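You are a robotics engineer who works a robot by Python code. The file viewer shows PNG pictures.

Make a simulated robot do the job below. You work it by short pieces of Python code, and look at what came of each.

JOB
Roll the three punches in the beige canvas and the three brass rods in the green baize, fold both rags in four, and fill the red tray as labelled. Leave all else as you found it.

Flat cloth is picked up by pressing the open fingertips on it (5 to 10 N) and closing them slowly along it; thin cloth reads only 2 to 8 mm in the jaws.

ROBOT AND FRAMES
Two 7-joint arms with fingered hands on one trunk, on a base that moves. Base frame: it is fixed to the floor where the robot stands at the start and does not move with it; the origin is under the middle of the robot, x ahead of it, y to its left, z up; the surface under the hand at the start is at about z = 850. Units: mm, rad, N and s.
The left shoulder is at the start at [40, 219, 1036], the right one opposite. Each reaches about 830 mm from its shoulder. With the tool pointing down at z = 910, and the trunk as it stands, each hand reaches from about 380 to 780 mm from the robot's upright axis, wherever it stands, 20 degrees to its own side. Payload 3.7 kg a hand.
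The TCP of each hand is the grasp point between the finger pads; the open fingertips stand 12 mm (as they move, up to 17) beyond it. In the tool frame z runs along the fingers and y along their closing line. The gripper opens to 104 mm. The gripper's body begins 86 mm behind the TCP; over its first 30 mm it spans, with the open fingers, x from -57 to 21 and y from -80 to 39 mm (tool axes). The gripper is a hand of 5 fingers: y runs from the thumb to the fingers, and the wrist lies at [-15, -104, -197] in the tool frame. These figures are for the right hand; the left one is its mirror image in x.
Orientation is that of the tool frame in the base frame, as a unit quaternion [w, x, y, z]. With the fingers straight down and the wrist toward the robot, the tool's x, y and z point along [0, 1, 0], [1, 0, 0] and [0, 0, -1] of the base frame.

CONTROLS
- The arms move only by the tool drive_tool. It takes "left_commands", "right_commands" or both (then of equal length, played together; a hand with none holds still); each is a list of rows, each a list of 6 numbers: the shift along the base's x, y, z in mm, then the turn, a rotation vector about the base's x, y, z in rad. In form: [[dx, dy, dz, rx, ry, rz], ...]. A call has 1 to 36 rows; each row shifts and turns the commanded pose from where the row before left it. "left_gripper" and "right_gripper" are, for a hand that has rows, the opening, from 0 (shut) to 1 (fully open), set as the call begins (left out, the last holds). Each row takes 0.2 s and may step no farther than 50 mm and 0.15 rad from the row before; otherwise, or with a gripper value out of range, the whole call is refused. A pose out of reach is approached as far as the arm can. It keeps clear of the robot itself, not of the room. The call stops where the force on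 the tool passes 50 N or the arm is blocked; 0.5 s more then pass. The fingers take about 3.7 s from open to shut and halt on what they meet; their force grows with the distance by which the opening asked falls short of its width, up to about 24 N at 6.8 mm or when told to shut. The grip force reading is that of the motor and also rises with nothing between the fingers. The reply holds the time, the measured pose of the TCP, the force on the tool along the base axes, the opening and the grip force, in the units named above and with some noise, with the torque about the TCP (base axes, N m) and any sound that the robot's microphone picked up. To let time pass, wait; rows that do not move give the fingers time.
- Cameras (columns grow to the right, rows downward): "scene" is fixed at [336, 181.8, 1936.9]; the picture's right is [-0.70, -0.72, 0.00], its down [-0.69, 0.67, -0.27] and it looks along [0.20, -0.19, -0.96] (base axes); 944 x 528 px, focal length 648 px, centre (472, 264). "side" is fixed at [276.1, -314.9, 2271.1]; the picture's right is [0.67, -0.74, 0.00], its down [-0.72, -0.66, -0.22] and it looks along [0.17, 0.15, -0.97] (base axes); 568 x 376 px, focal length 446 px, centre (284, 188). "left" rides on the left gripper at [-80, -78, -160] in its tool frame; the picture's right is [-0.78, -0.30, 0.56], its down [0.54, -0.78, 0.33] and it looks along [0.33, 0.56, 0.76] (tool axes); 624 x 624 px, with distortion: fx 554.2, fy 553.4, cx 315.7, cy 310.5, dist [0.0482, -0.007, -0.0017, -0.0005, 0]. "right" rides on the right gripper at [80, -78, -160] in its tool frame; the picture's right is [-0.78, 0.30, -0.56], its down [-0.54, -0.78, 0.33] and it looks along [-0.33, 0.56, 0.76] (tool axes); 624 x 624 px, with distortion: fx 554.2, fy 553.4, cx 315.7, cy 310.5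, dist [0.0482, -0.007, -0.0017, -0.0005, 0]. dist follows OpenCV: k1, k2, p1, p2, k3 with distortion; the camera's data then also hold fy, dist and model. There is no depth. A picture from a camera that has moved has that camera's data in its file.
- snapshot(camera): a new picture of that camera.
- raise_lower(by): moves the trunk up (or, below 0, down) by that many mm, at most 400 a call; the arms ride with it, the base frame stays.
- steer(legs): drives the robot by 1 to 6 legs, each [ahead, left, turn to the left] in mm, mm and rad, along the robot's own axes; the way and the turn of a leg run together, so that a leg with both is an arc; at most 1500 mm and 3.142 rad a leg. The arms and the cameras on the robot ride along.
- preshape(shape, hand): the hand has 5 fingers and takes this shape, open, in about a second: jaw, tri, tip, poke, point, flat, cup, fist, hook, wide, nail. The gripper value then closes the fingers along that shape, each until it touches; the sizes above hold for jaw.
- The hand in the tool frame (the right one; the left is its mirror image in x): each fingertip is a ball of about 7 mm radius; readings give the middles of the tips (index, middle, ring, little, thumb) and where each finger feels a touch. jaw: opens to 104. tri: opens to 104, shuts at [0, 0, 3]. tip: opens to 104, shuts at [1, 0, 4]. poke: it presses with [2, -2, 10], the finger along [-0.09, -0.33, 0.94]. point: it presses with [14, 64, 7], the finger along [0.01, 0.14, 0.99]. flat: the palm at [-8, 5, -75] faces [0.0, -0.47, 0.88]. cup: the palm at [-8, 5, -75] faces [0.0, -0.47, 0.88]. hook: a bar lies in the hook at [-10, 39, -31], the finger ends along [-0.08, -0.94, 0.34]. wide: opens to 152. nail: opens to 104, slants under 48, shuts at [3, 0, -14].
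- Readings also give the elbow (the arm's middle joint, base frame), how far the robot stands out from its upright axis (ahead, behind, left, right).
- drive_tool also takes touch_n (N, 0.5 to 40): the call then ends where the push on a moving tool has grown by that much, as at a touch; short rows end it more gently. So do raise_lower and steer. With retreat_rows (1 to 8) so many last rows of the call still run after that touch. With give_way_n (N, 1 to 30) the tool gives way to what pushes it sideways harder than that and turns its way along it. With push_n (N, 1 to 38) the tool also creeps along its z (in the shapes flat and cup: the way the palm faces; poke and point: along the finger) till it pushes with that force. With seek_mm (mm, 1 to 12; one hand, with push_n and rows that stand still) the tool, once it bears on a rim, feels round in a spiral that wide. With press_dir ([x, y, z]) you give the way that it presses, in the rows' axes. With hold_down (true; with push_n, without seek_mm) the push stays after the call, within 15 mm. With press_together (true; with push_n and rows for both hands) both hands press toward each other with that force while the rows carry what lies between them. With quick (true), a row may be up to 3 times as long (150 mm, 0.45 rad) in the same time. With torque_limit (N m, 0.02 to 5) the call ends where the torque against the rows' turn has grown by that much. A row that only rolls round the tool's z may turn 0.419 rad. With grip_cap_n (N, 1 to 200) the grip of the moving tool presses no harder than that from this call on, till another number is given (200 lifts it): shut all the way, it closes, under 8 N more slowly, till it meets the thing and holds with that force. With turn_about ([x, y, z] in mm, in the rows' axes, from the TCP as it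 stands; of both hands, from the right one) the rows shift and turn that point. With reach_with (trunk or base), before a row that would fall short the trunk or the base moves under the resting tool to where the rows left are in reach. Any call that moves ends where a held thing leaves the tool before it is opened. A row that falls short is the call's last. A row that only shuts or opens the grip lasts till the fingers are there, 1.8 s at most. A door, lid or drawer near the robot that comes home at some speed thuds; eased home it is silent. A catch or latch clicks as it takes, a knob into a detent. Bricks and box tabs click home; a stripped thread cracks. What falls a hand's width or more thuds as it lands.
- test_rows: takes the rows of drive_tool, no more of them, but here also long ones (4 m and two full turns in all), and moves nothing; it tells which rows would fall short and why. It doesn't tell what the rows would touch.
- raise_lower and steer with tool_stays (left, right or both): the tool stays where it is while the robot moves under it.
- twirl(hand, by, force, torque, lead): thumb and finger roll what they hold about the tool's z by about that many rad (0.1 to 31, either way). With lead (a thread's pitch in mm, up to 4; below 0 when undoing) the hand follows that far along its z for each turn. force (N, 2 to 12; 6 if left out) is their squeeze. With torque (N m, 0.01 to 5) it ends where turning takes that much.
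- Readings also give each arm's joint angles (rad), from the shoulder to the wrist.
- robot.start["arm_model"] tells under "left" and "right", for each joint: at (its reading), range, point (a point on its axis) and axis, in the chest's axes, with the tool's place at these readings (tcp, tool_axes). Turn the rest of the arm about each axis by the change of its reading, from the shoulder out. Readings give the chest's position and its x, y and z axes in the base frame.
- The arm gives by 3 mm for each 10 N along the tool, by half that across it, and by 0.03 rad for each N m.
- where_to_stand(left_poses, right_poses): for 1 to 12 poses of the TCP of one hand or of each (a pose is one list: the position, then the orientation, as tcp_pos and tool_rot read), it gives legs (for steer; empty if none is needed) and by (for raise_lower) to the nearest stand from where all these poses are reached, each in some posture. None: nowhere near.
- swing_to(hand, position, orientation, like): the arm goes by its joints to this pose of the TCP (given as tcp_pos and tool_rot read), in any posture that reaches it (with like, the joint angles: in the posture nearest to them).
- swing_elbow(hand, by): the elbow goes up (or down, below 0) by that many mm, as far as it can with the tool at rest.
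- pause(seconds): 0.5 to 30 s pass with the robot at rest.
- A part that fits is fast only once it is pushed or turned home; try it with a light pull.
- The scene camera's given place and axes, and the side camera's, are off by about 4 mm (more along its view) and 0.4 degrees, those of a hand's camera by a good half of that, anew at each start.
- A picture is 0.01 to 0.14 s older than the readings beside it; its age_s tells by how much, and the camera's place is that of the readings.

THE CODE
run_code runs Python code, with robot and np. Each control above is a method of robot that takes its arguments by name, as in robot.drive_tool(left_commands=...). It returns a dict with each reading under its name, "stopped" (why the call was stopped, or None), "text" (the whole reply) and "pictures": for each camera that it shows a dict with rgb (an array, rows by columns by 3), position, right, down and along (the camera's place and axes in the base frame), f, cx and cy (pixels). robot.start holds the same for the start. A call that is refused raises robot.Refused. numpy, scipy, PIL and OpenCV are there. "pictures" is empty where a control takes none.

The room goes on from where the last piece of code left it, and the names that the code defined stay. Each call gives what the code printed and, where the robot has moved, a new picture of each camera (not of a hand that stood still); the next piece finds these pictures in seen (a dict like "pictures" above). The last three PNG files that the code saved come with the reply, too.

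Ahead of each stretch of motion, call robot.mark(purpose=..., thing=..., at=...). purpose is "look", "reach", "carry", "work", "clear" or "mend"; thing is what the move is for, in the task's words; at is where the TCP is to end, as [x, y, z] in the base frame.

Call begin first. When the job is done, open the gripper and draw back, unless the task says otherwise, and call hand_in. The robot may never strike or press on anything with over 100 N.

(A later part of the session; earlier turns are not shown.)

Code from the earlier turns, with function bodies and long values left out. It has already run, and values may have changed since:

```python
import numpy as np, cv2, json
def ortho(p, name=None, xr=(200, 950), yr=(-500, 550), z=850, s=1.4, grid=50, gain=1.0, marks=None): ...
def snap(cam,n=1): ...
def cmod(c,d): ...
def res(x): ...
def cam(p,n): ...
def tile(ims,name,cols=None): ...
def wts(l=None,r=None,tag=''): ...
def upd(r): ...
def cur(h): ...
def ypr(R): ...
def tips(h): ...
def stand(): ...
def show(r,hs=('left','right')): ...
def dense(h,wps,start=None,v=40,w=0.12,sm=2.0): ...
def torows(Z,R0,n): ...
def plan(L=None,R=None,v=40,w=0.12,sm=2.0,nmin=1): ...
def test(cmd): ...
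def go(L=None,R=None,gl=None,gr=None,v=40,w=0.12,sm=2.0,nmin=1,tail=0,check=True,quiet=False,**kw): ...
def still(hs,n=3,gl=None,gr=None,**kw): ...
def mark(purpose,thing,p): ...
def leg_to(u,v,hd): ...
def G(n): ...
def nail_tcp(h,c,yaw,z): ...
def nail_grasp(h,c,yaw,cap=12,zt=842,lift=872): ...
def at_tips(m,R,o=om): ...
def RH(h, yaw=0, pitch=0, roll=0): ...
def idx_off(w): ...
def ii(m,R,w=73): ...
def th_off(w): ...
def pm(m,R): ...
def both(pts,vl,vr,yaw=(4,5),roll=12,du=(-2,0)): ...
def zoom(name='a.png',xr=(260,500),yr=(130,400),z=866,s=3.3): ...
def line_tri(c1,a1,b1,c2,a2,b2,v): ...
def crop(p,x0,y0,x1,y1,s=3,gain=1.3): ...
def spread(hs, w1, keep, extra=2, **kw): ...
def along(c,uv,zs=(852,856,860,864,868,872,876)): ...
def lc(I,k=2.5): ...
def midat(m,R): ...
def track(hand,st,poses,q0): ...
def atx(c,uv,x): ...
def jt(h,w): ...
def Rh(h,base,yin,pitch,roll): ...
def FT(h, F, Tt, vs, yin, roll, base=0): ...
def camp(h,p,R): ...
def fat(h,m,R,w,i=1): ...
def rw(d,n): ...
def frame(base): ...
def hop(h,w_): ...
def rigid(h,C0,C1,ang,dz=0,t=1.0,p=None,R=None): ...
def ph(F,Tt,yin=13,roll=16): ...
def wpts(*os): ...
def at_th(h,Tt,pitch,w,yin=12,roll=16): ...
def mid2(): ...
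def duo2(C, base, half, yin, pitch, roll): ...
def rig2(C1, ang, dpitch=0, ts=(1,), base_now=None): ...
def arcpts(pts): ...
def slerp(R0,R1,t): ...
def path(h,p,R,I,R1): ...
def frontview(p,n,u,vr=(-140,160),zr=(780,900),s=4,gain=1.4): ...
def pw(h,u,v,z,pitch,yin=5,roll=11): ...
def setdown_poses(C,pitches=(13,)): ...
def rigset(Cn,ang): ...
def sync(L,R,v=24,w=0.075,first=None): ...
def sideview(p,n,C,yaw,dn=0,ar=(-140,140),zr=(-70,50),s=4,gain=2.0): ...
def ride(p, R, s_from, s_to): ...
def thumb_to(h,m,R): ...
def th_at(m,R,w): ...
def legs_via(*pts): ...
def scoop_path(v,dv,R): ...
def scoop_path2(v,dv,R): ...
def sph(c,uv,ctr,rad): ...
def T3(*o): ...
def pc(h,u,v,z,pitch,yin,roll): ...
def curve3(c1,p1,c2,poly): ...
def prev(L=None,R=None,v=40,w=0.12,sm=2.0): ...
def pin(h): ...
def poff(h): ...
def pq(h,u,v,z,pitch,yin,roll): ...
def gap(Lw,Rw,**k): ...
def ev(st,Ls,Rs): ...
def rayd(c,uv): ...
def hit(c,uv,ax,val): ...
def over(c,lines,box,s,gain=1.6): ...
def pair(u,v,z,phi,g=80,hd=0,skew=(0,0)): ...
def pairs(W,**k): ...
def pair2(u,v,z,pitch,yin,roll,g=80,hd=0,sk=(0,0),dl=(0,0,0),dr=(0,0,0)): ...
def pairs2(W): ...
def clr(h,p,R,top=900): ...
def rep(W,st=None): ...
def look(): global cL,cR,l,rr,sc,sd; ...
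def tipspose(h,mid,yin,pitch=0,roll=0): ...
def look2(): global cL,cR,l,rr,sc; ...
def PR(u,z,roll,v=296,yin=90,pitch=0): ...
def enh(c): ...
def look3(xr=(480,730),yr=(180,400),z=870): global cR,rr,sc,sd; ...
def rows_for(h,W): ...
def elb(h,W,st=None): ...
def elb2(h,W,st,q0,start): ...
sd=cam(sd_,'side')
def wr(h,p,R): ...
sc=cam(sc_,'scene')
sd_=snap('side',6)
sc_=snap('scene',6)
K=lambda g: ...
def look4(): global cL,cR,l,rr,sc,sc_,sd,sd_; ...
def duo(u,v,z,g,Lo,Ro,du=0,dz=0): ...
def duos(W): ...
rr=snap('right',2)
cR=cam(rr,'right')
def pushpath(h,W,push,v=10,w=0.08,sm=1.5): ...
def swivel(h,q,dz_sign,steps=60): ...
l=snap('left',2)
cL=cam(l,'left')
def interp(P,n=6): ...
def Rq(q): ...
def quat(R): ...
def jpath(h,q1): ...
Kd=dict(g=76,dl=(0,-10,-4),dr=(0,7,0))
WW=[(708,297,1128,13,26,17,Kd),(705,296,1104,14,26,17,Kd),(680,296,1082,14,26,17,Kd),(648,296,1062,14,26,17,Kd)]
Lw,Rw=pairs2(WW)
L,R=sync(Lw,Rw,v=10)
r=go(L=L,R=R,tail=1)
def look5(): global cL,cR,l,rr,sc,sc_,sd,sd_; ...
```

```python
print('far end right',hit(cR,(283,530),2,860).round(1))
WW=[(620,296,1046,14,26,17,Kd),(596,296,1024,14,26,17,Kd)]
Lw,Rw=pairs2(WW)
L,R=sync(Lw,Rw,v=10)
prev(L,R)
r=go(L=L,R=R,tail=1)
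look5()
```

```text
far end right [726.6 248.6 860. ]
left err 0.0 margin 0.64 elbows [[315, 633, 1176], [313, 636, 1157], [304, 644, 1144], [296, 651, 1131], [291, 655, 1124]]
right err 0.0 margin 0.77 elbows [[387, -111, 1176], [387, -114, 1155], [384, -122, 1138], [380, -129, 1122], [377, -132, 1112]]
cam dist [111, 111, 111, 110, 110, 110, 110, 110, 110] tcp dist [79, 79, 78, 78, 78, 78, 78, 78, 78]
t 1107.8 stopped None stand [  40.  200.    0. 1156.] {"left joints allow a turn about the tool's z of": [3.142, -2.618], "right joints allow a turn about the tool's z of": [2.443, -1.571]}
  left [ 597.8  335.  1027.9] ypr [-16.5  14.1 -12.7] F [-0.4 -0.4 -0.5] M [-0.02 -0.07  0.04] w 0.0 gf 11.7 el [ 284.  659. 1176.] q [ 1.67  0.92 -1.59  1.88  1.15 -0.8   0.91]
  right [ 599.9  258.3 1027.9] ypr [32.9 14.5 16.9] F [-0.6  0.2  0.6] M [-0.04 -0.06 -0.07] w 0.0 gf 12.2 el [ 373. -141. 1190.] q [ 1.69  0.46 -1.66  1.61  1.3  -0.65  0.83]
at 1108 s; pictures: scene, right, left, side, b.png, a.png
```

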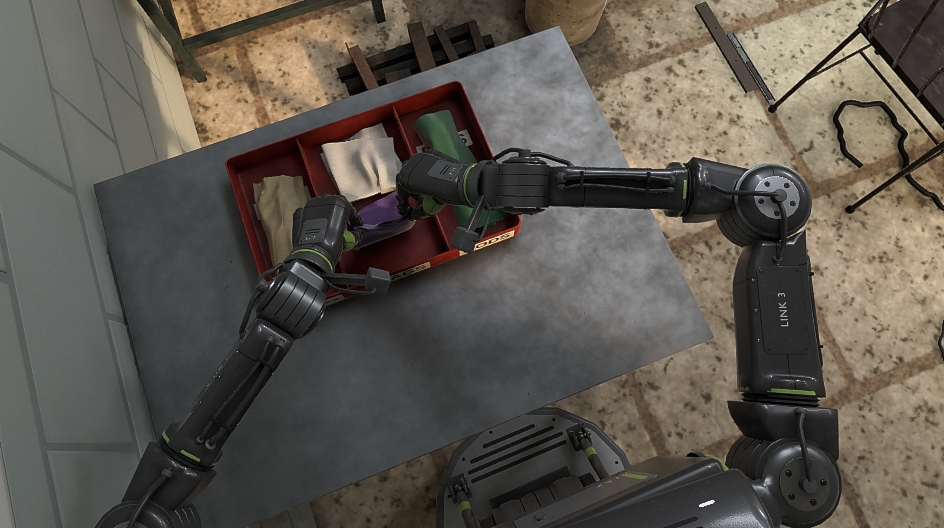

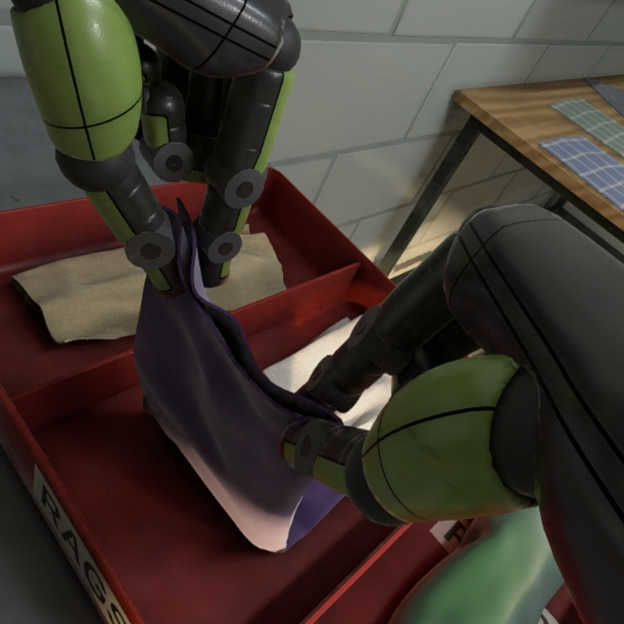

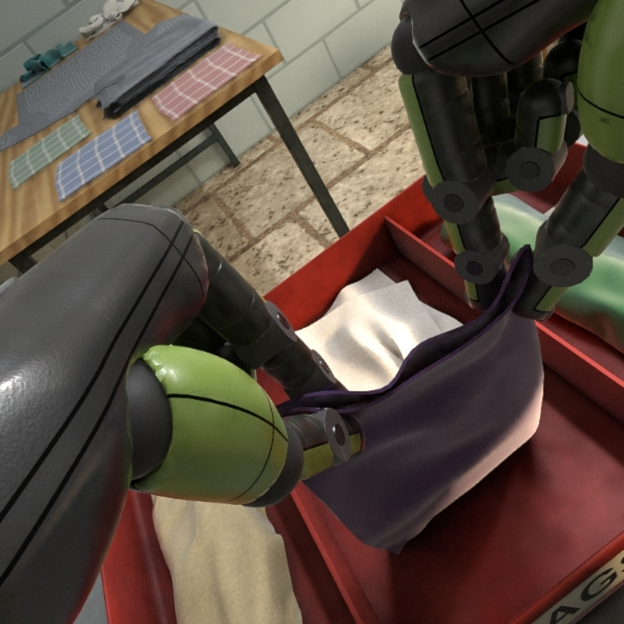

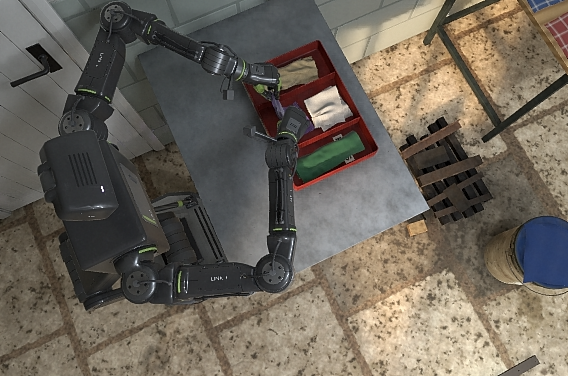

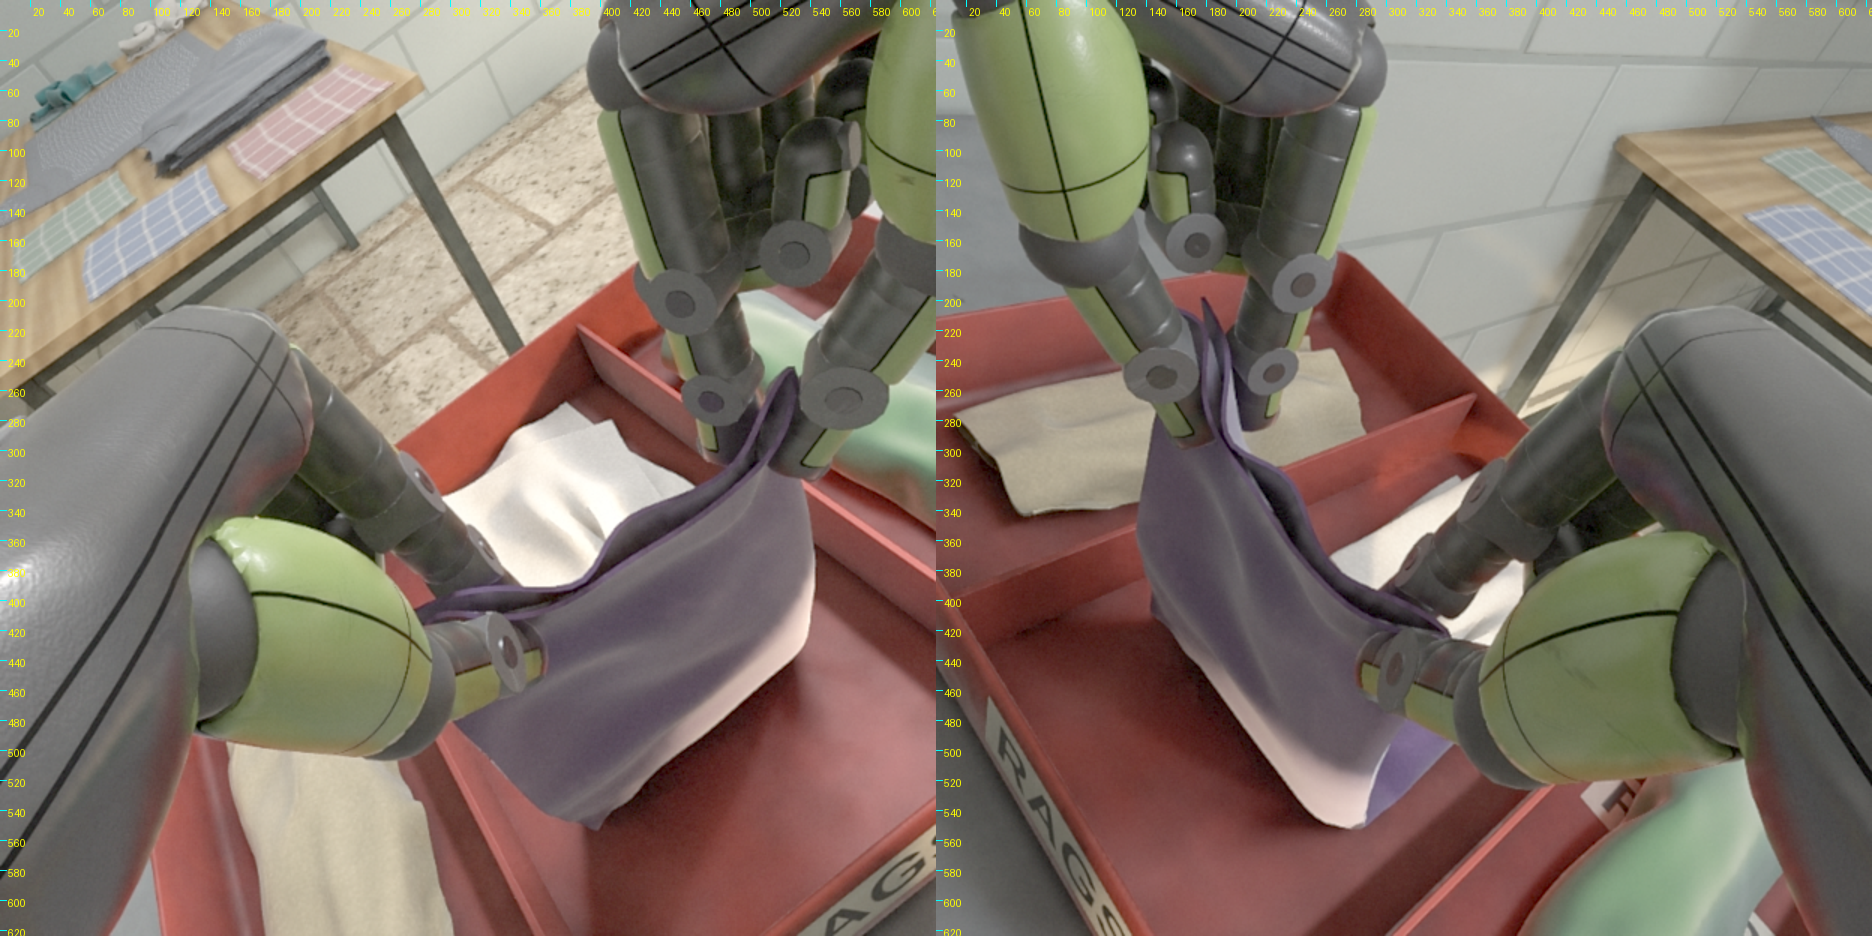

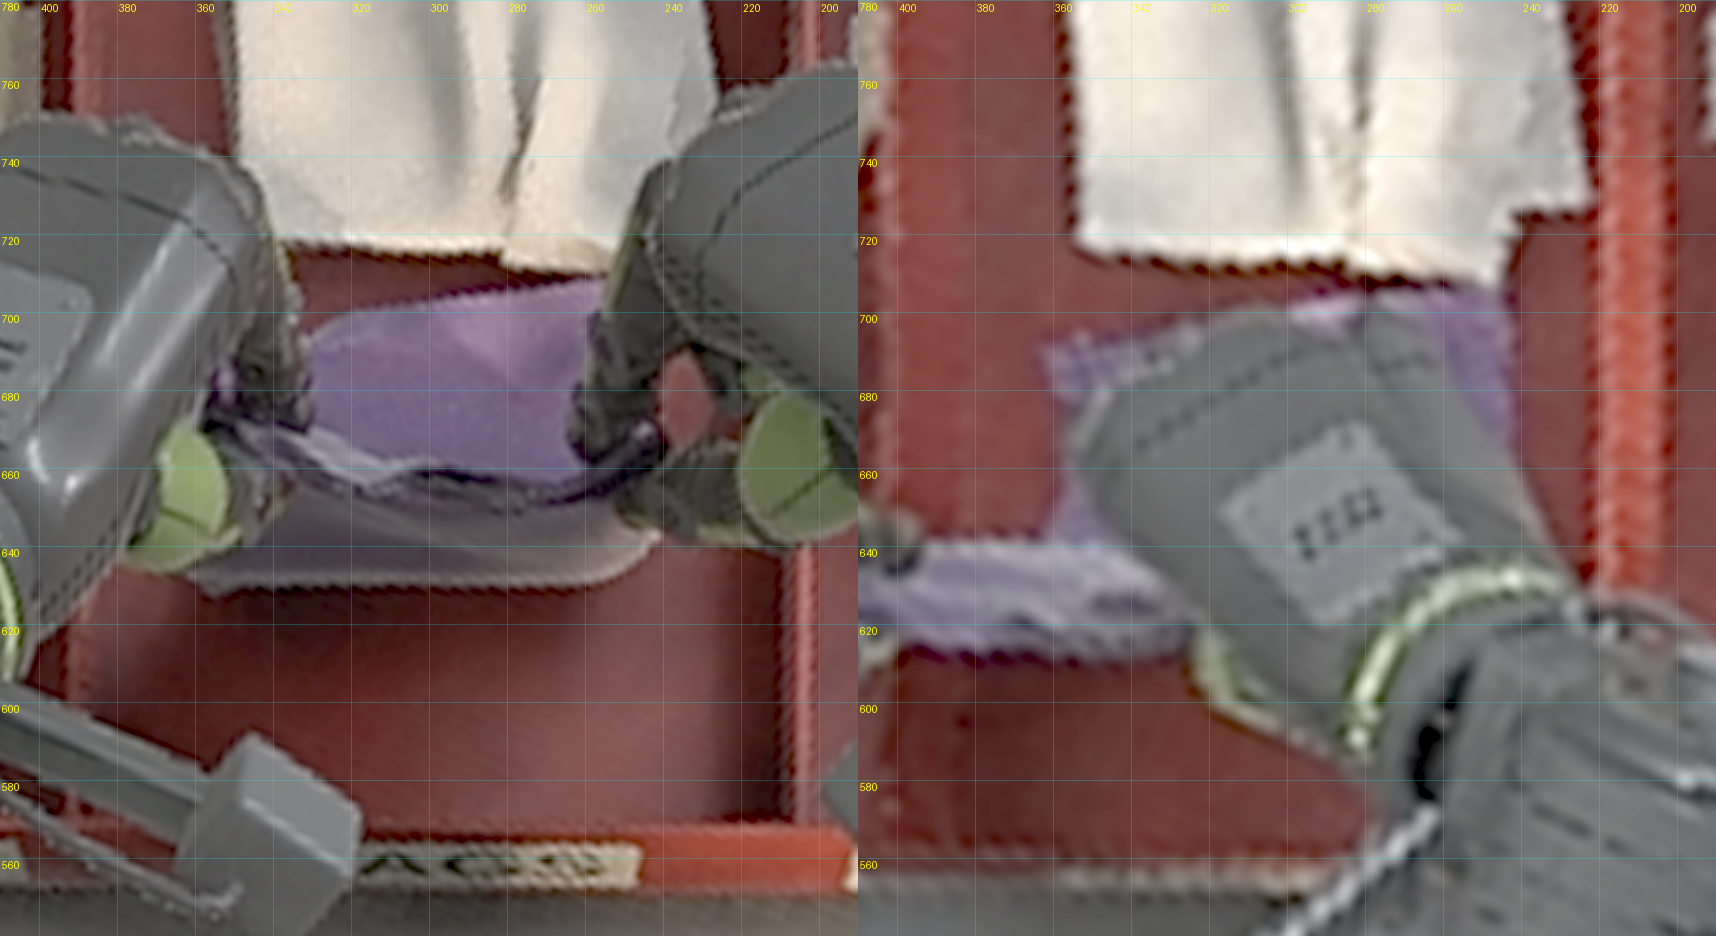

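```python
mark('work','purple rag',(655,298,888))
WW=[(583,296,997,14,26,17,Kd),(580,296,972,14,26,17,Kd),(590,296.5,955,13,26,17,Kd),(606,297,938,12,26,17,Kd)]
Lw,Rw=pairs2(WW)
L,R=sync(Lw,Rw,v=9)
prev(L,R)
print([ (clr('left',*a),clr('right',*b)) for a,b in zip(Lw,Rw)])
for w in [(625,297,918,10,26,17,Kd),(645,297,897,6,26,17,Kd),(655,297,886,4,26,17,Kd),(655,297,886,14,26,17,Kd),(655,297,878,14,26,17,Kd),(655,297,882,-5,26,17,Kd),(655,297,878,14,26,12,Kd),(690,297,888,5,26,17,Kd)]:
    a,b=pairs2([w]); print(w[:6],clr('left',*a[0]),clr('right',*b[0]),int(np.linalg.norm(camp('left',*a[0])-camp('right',*b[0]))))
```

```text
left err 0.0 margin 0.57 elbows [[289, 659, 1160], [284, 662, 1135], [279, 664, 1112], [283, 656, 1094], [290, 647, 1082]]
right err 0.0 margin 0.8 elbows [[377, -140, 1165], [375, -143, 1130], [371, -143, 1099], [370, -133, 1078], [370, -122, 1066]]
cam dist [109, 109, 110, 110, 110, 109, 108, 106, 106] tcp dist [76, 77, 77, 78, 78, 78, 78, 78, 78]
[(119, 118), (94, 93), (79, 76), (62, 59)]
(625, 297, 918, 10, 26, 17) 42 39 101
(645, 297, 897, 6, 26, 17) 22 18 91
(655, 297, 886, 4, 26, 17) 11 7 86
(655, 297, 886, 14, 26, 17) 10 7 110
(655, 297, 878, 14, 26, 17) 2 0 110
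(655, 297, 882, -5, 26, 17) 7 3 63
(655, 297, 878, 14, 26, 12) 6 3 82
(690, 297, 888, 5, 26, 17) 13 9 89
at 1108 s; pictures: none, as the robot has not moved
```

```python
r=go(L=L,R=R,tail=1)
look5()
```

```text
t 1111.1 stopped None stand [  40.  200.    0. 1156.] {"left joints allow a turn about the tool's z of": [0.175, -2.618], "right joints allow a turn about the tool's z of": [2.269, 0.0]}
  left [607.9 336.2 941.8] ypr [-15.8  11.9 -13.3] F [-0.5 -1.1 -0.4] M [-0.01 -0.07  0.04] w 0.0 gf 12.0 el [ 294.  651. 1144.] q [ 1.52  0.88 -1.66  1.8   1.   -0.68  0.98]
  right [609.9 257.6 942.6] ypr [33.1 11.8 17.4] F [-0.2  0.8  0.7] M [-0.01 -0.03 -0.04] w 0.0 gf 11.2 el [ 380. -130. 1146.] q [ 1.54  0.42 -1.7   1.51  1.24 -0.56  0.78]
at 1111 s; pictures: scene, right, left, side, b.png, a.png
```

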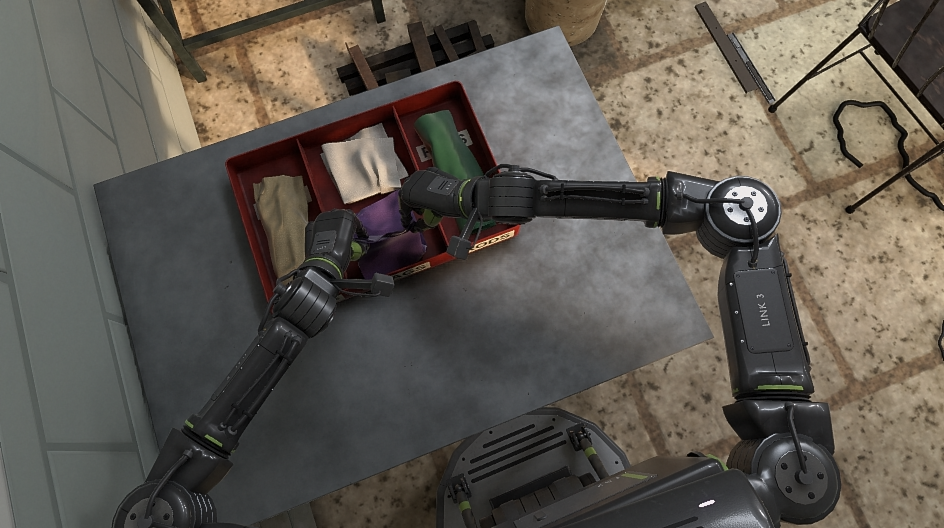

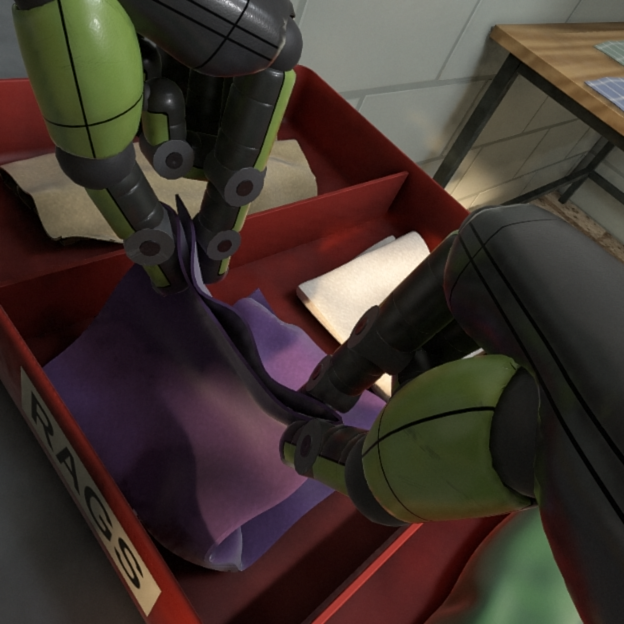

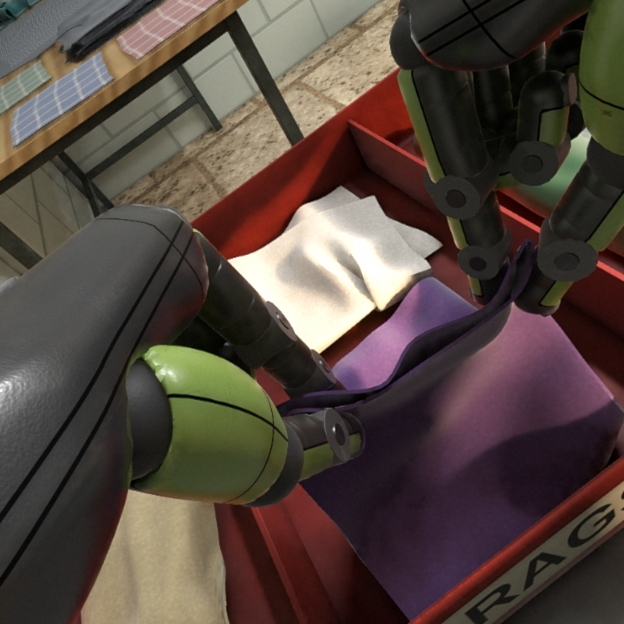

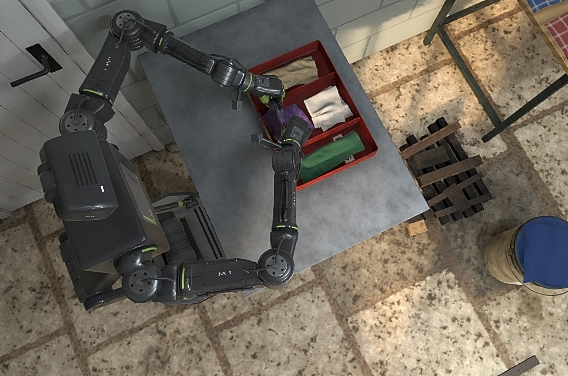

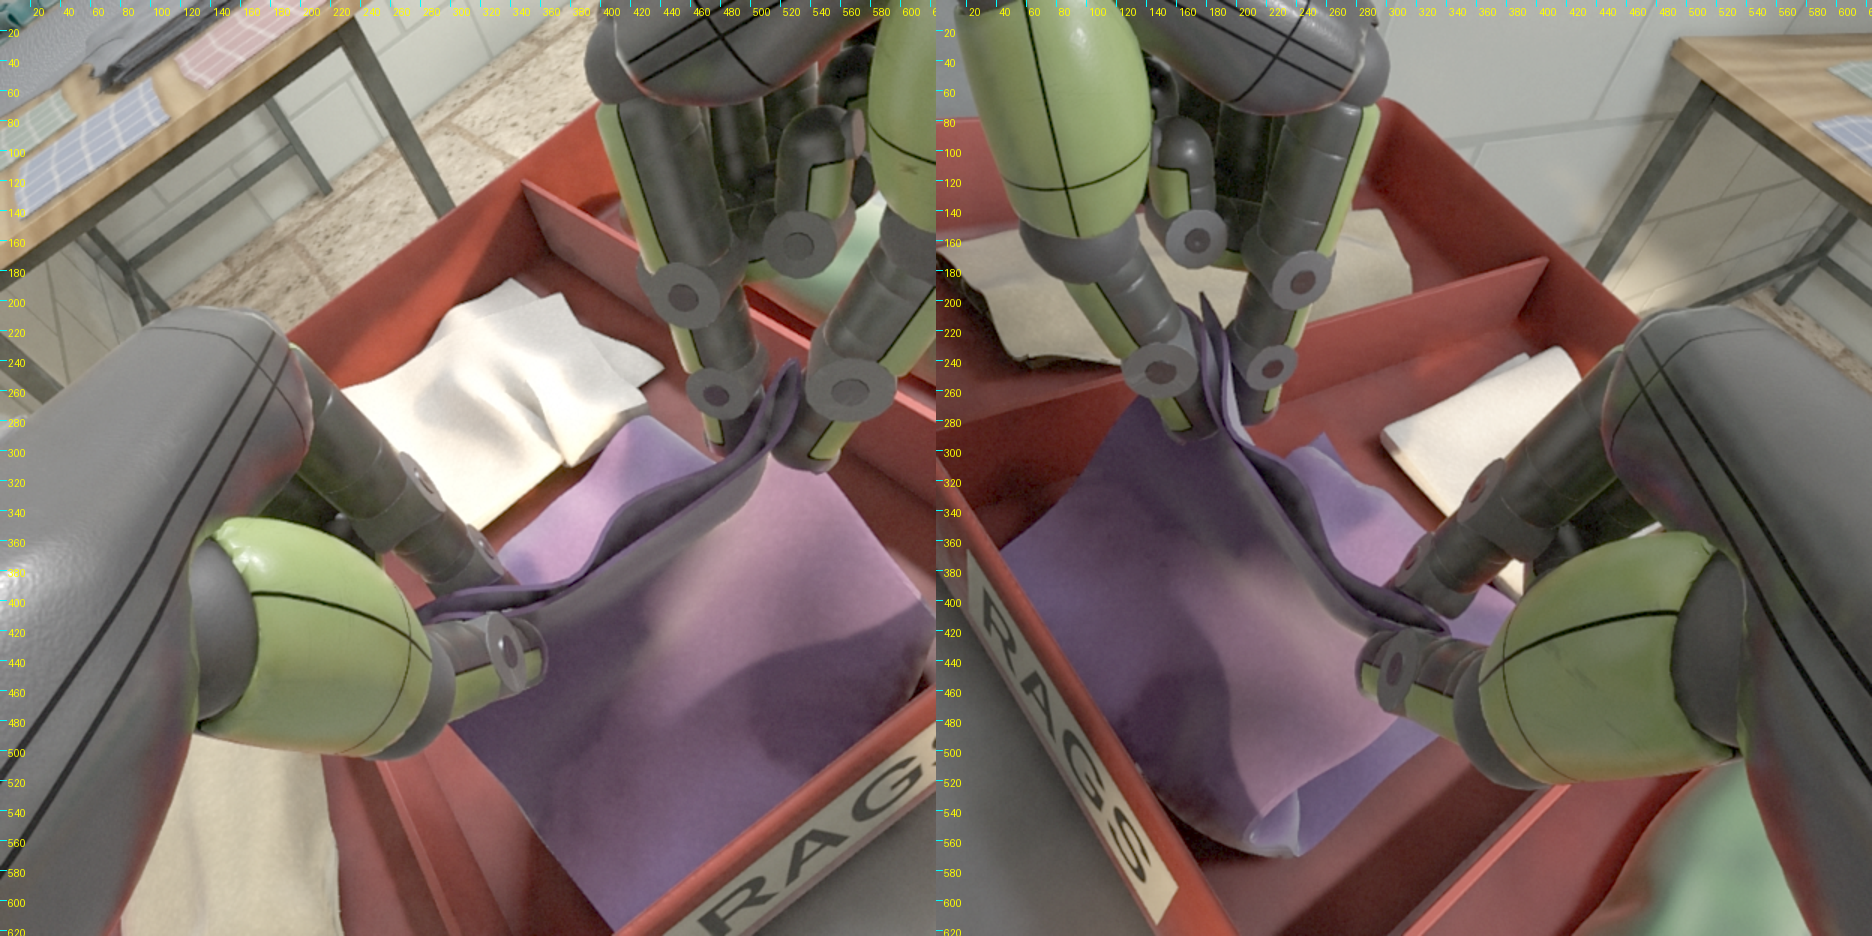

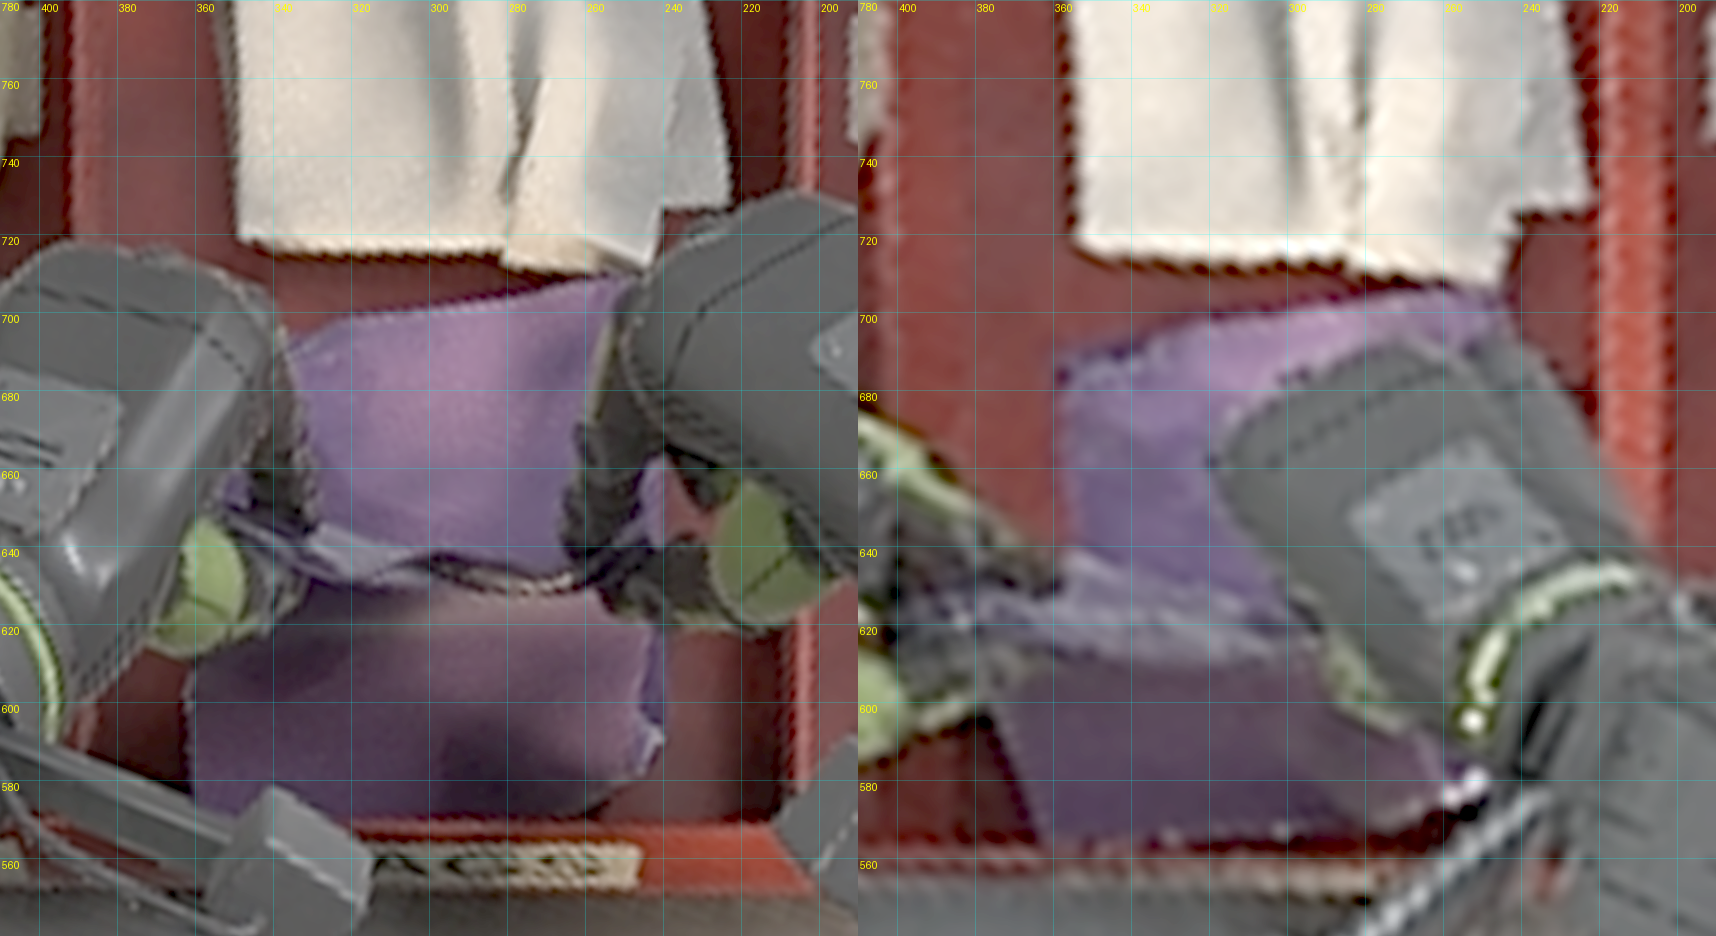

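```python
K5=dict(Kd,hd=4); K6=dict(Kd,hd=6)
WW=[(624,297.5,917,11,26,17,K5),(641,298,897,9,26,17,K6),(647,298,888,8,26,17,K6)]
Lw,Rw=pairs2(WW)
L,R=sync(Lw,Rw,v=8)
prev(L,R)
print([ (clr('left',*a),clr('right',*b)) for a,b in zip(Lw,Rw)])
r=go(L=L,R=R,tail=1)
look5()
```

```text
left err 0.0 margin 0.72 elbows [[295, 652, 1123], [296, 646, 1098], [300, 635, 1080], [307, 623, 1066], [310, 615, 1057]]
right err 0.0 margin 0.63 elbows [[379, -130, 1118], [377, -121, 1088], [377, -104, 1069], [379, -84, 1057], [379, -71, 1051]]
cam dist [107, 107, 106, 104, 103, 101, 99, 97, 96] tcp dist [78, 78, 78, 78, 78, 78, 78, 78, 78]
[(41, 38), (22, 18), (13, 9)]
t 1113.7 stopped None stand [  40.  200.    0. 1156.] {"left joints allow a turn about the tool's z of": [0.175, -2.269], "right joints allow a turn about the tool's z of": [0.0, -0.698]}
  left [645.7 336.8 891.2] ypr [-10.2   8.2 -13.1] F [-0.5 -1.1 -0.2] M [-0.   -0.08  0.05] w 0.0 gf 11.8 el [ 320.  621. 1121.] q [ 1.44  0.75 -1.67  1.6   0.96 -0.68  1.02]
  right [654.4 259.6 891. ] ypr [39.2  7.9 16.7] F [-0.7  0.8  0.7] M [-0.03 -0.08 -0.08] w 0.0 gf 12.0 el [ 390.  -82. 1108.] q [ 1.42  0.26 -1.62  1.09  1.68 -0.6   0.13]
at 1114 s; pictures: scene, right, left, side, b.png, a.png
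```

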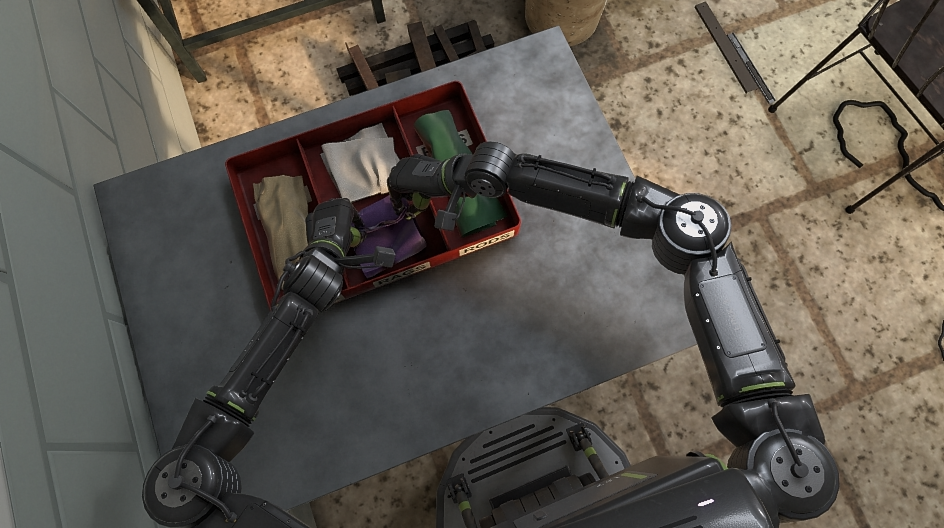

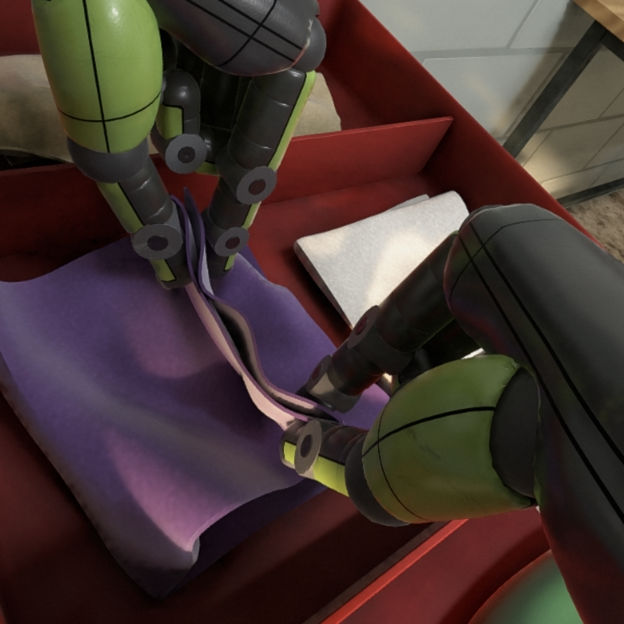

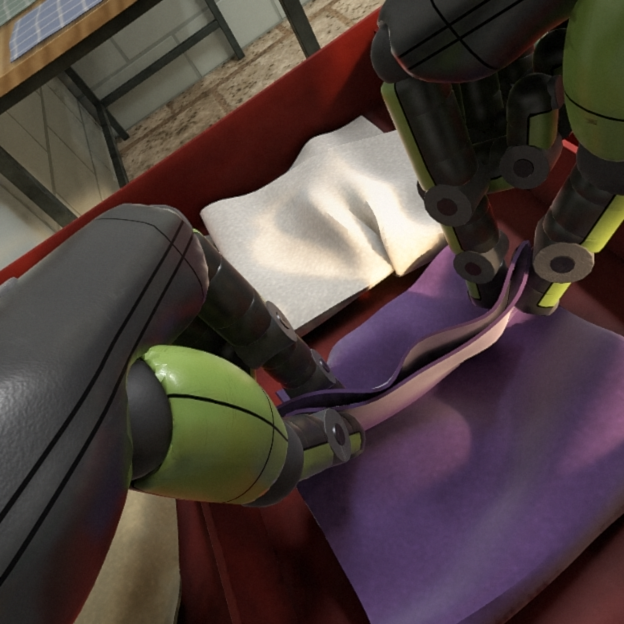

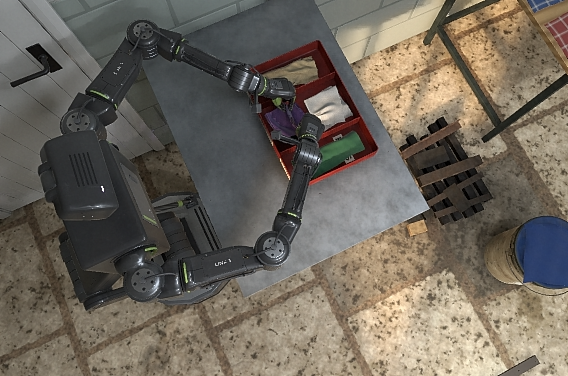

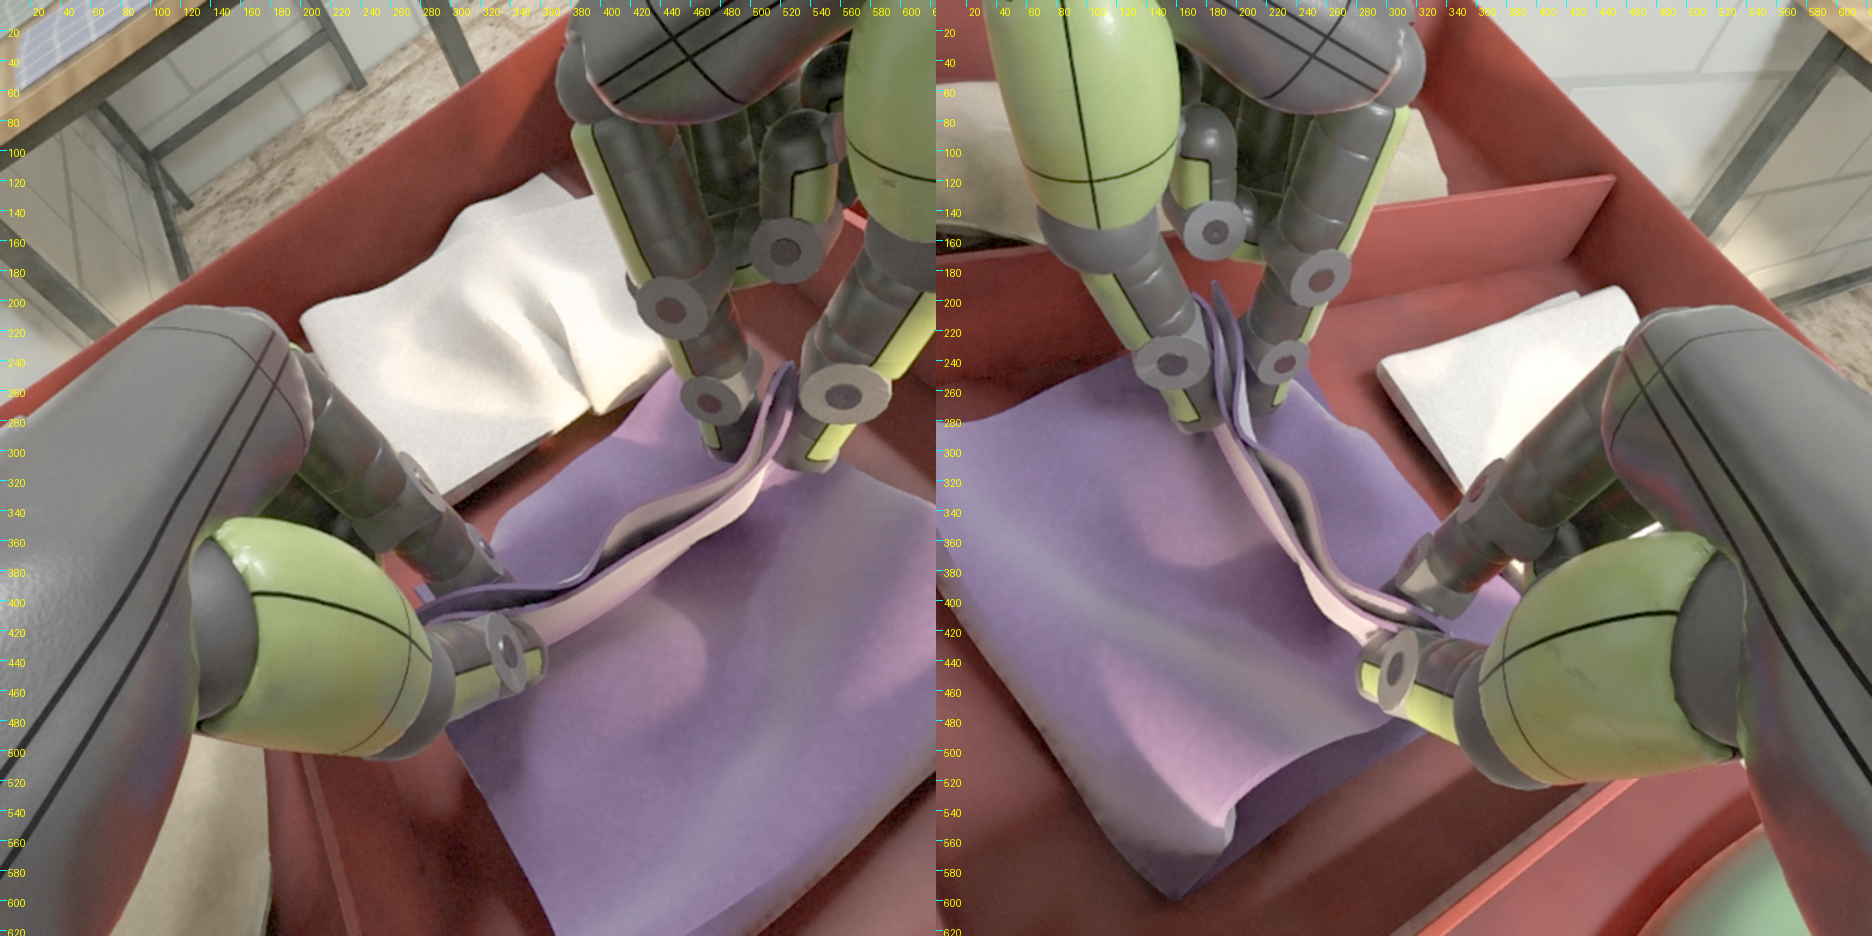

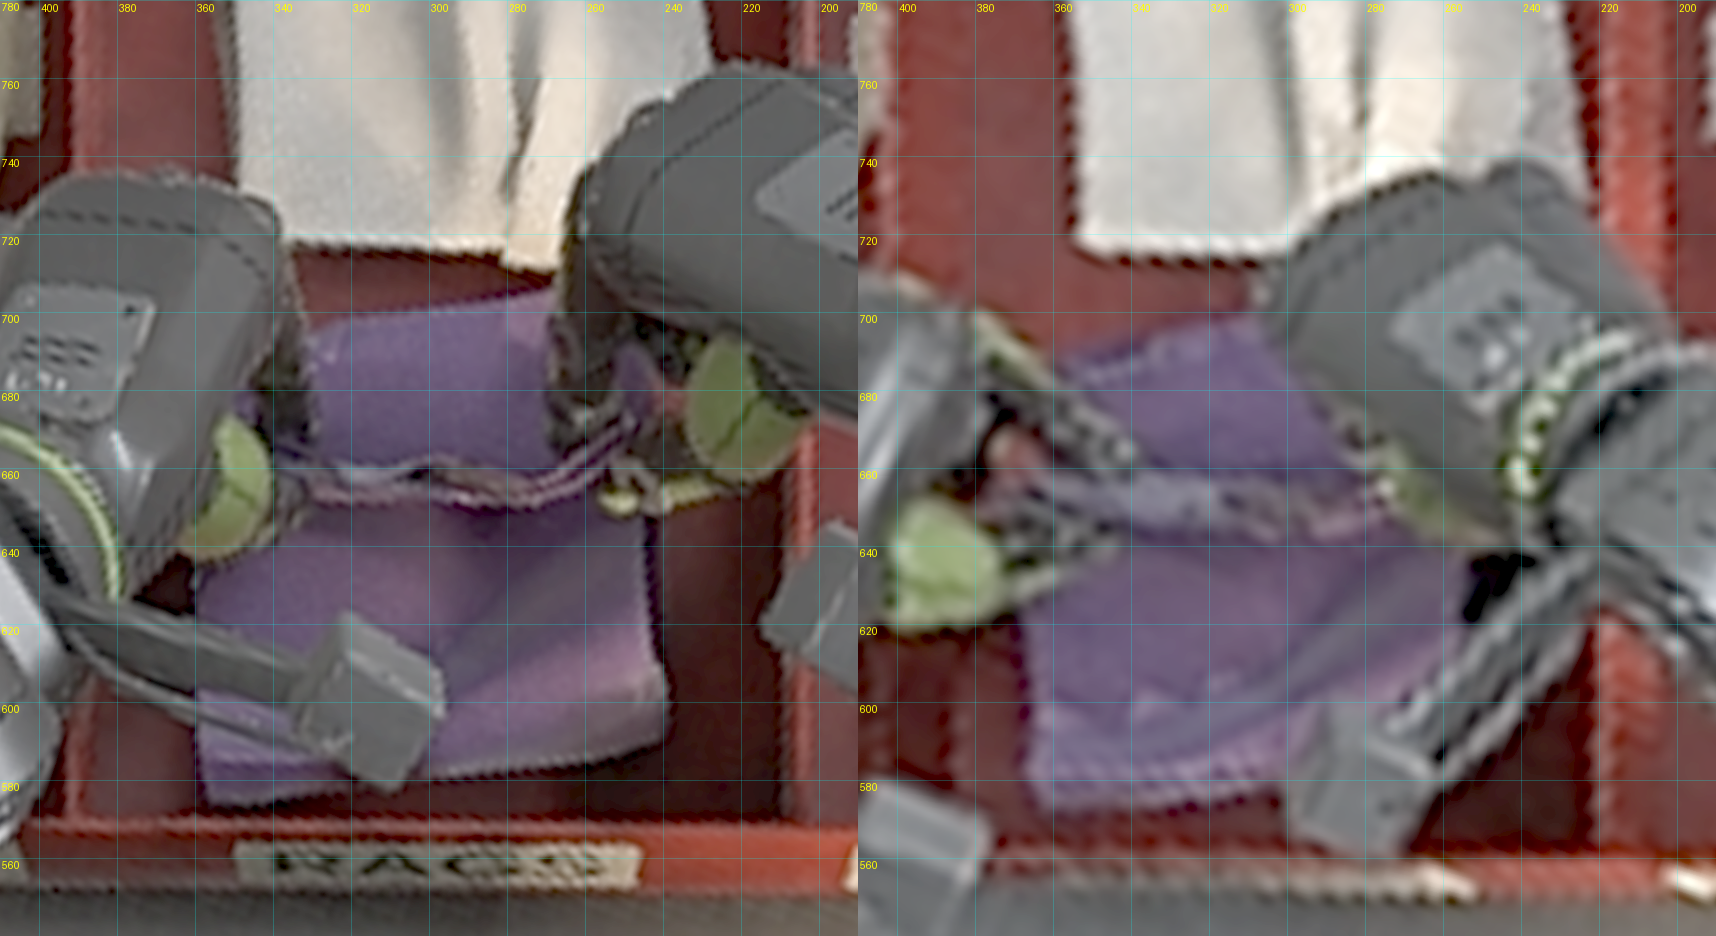

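```python
r=upd(robot.drive_tool(left_commands=rw((4,0,0),3),right_commands=rw((4,1,0),3),left_gripper=22/104,right_gripper=22/104)); show(r)
print(tips('left')[[0,4]].round(),tips('right')[[0,4]].round())
look5()
```

```text
t 1114.8 stopped None stand [  40.  200.    0. 1156.] {"left joints allow a turn about the tool's z of": [0.175, -2.269], "right joints allow a turn about the tool's z of": [1.745, -0.698]}
  left [649.  337.8 891.6] ypr [-10.2   8.3 -12.9] F [-0.4  0.  -0.2] M [-0.01 -0.07  0.04] w 21.3 gf 0.1 el [ 322.  619. 1122.] q [ 1.44  0.74 -1.67  1.58  0.97 -0.67  1.  ]
  right [659.  260.7 891.9] ypr [39.2  7.9 16.7] F [-0.3 -0.   0.5] M [-0.05 -0.03 -0.05] w 23.8 gf 0.1 el [ 391.  -76. 1107.] q [ 1.42  0.25 -1.61  1.06  1.7  -0.61  0.1 ]
[[669. 334. 891.]
 [630. 341. 886.]] [[673. 274. 891.]
 [644. 249. 886.]]
at 1115 s; pictures: scene, right, left, side, b.png, a.png
```

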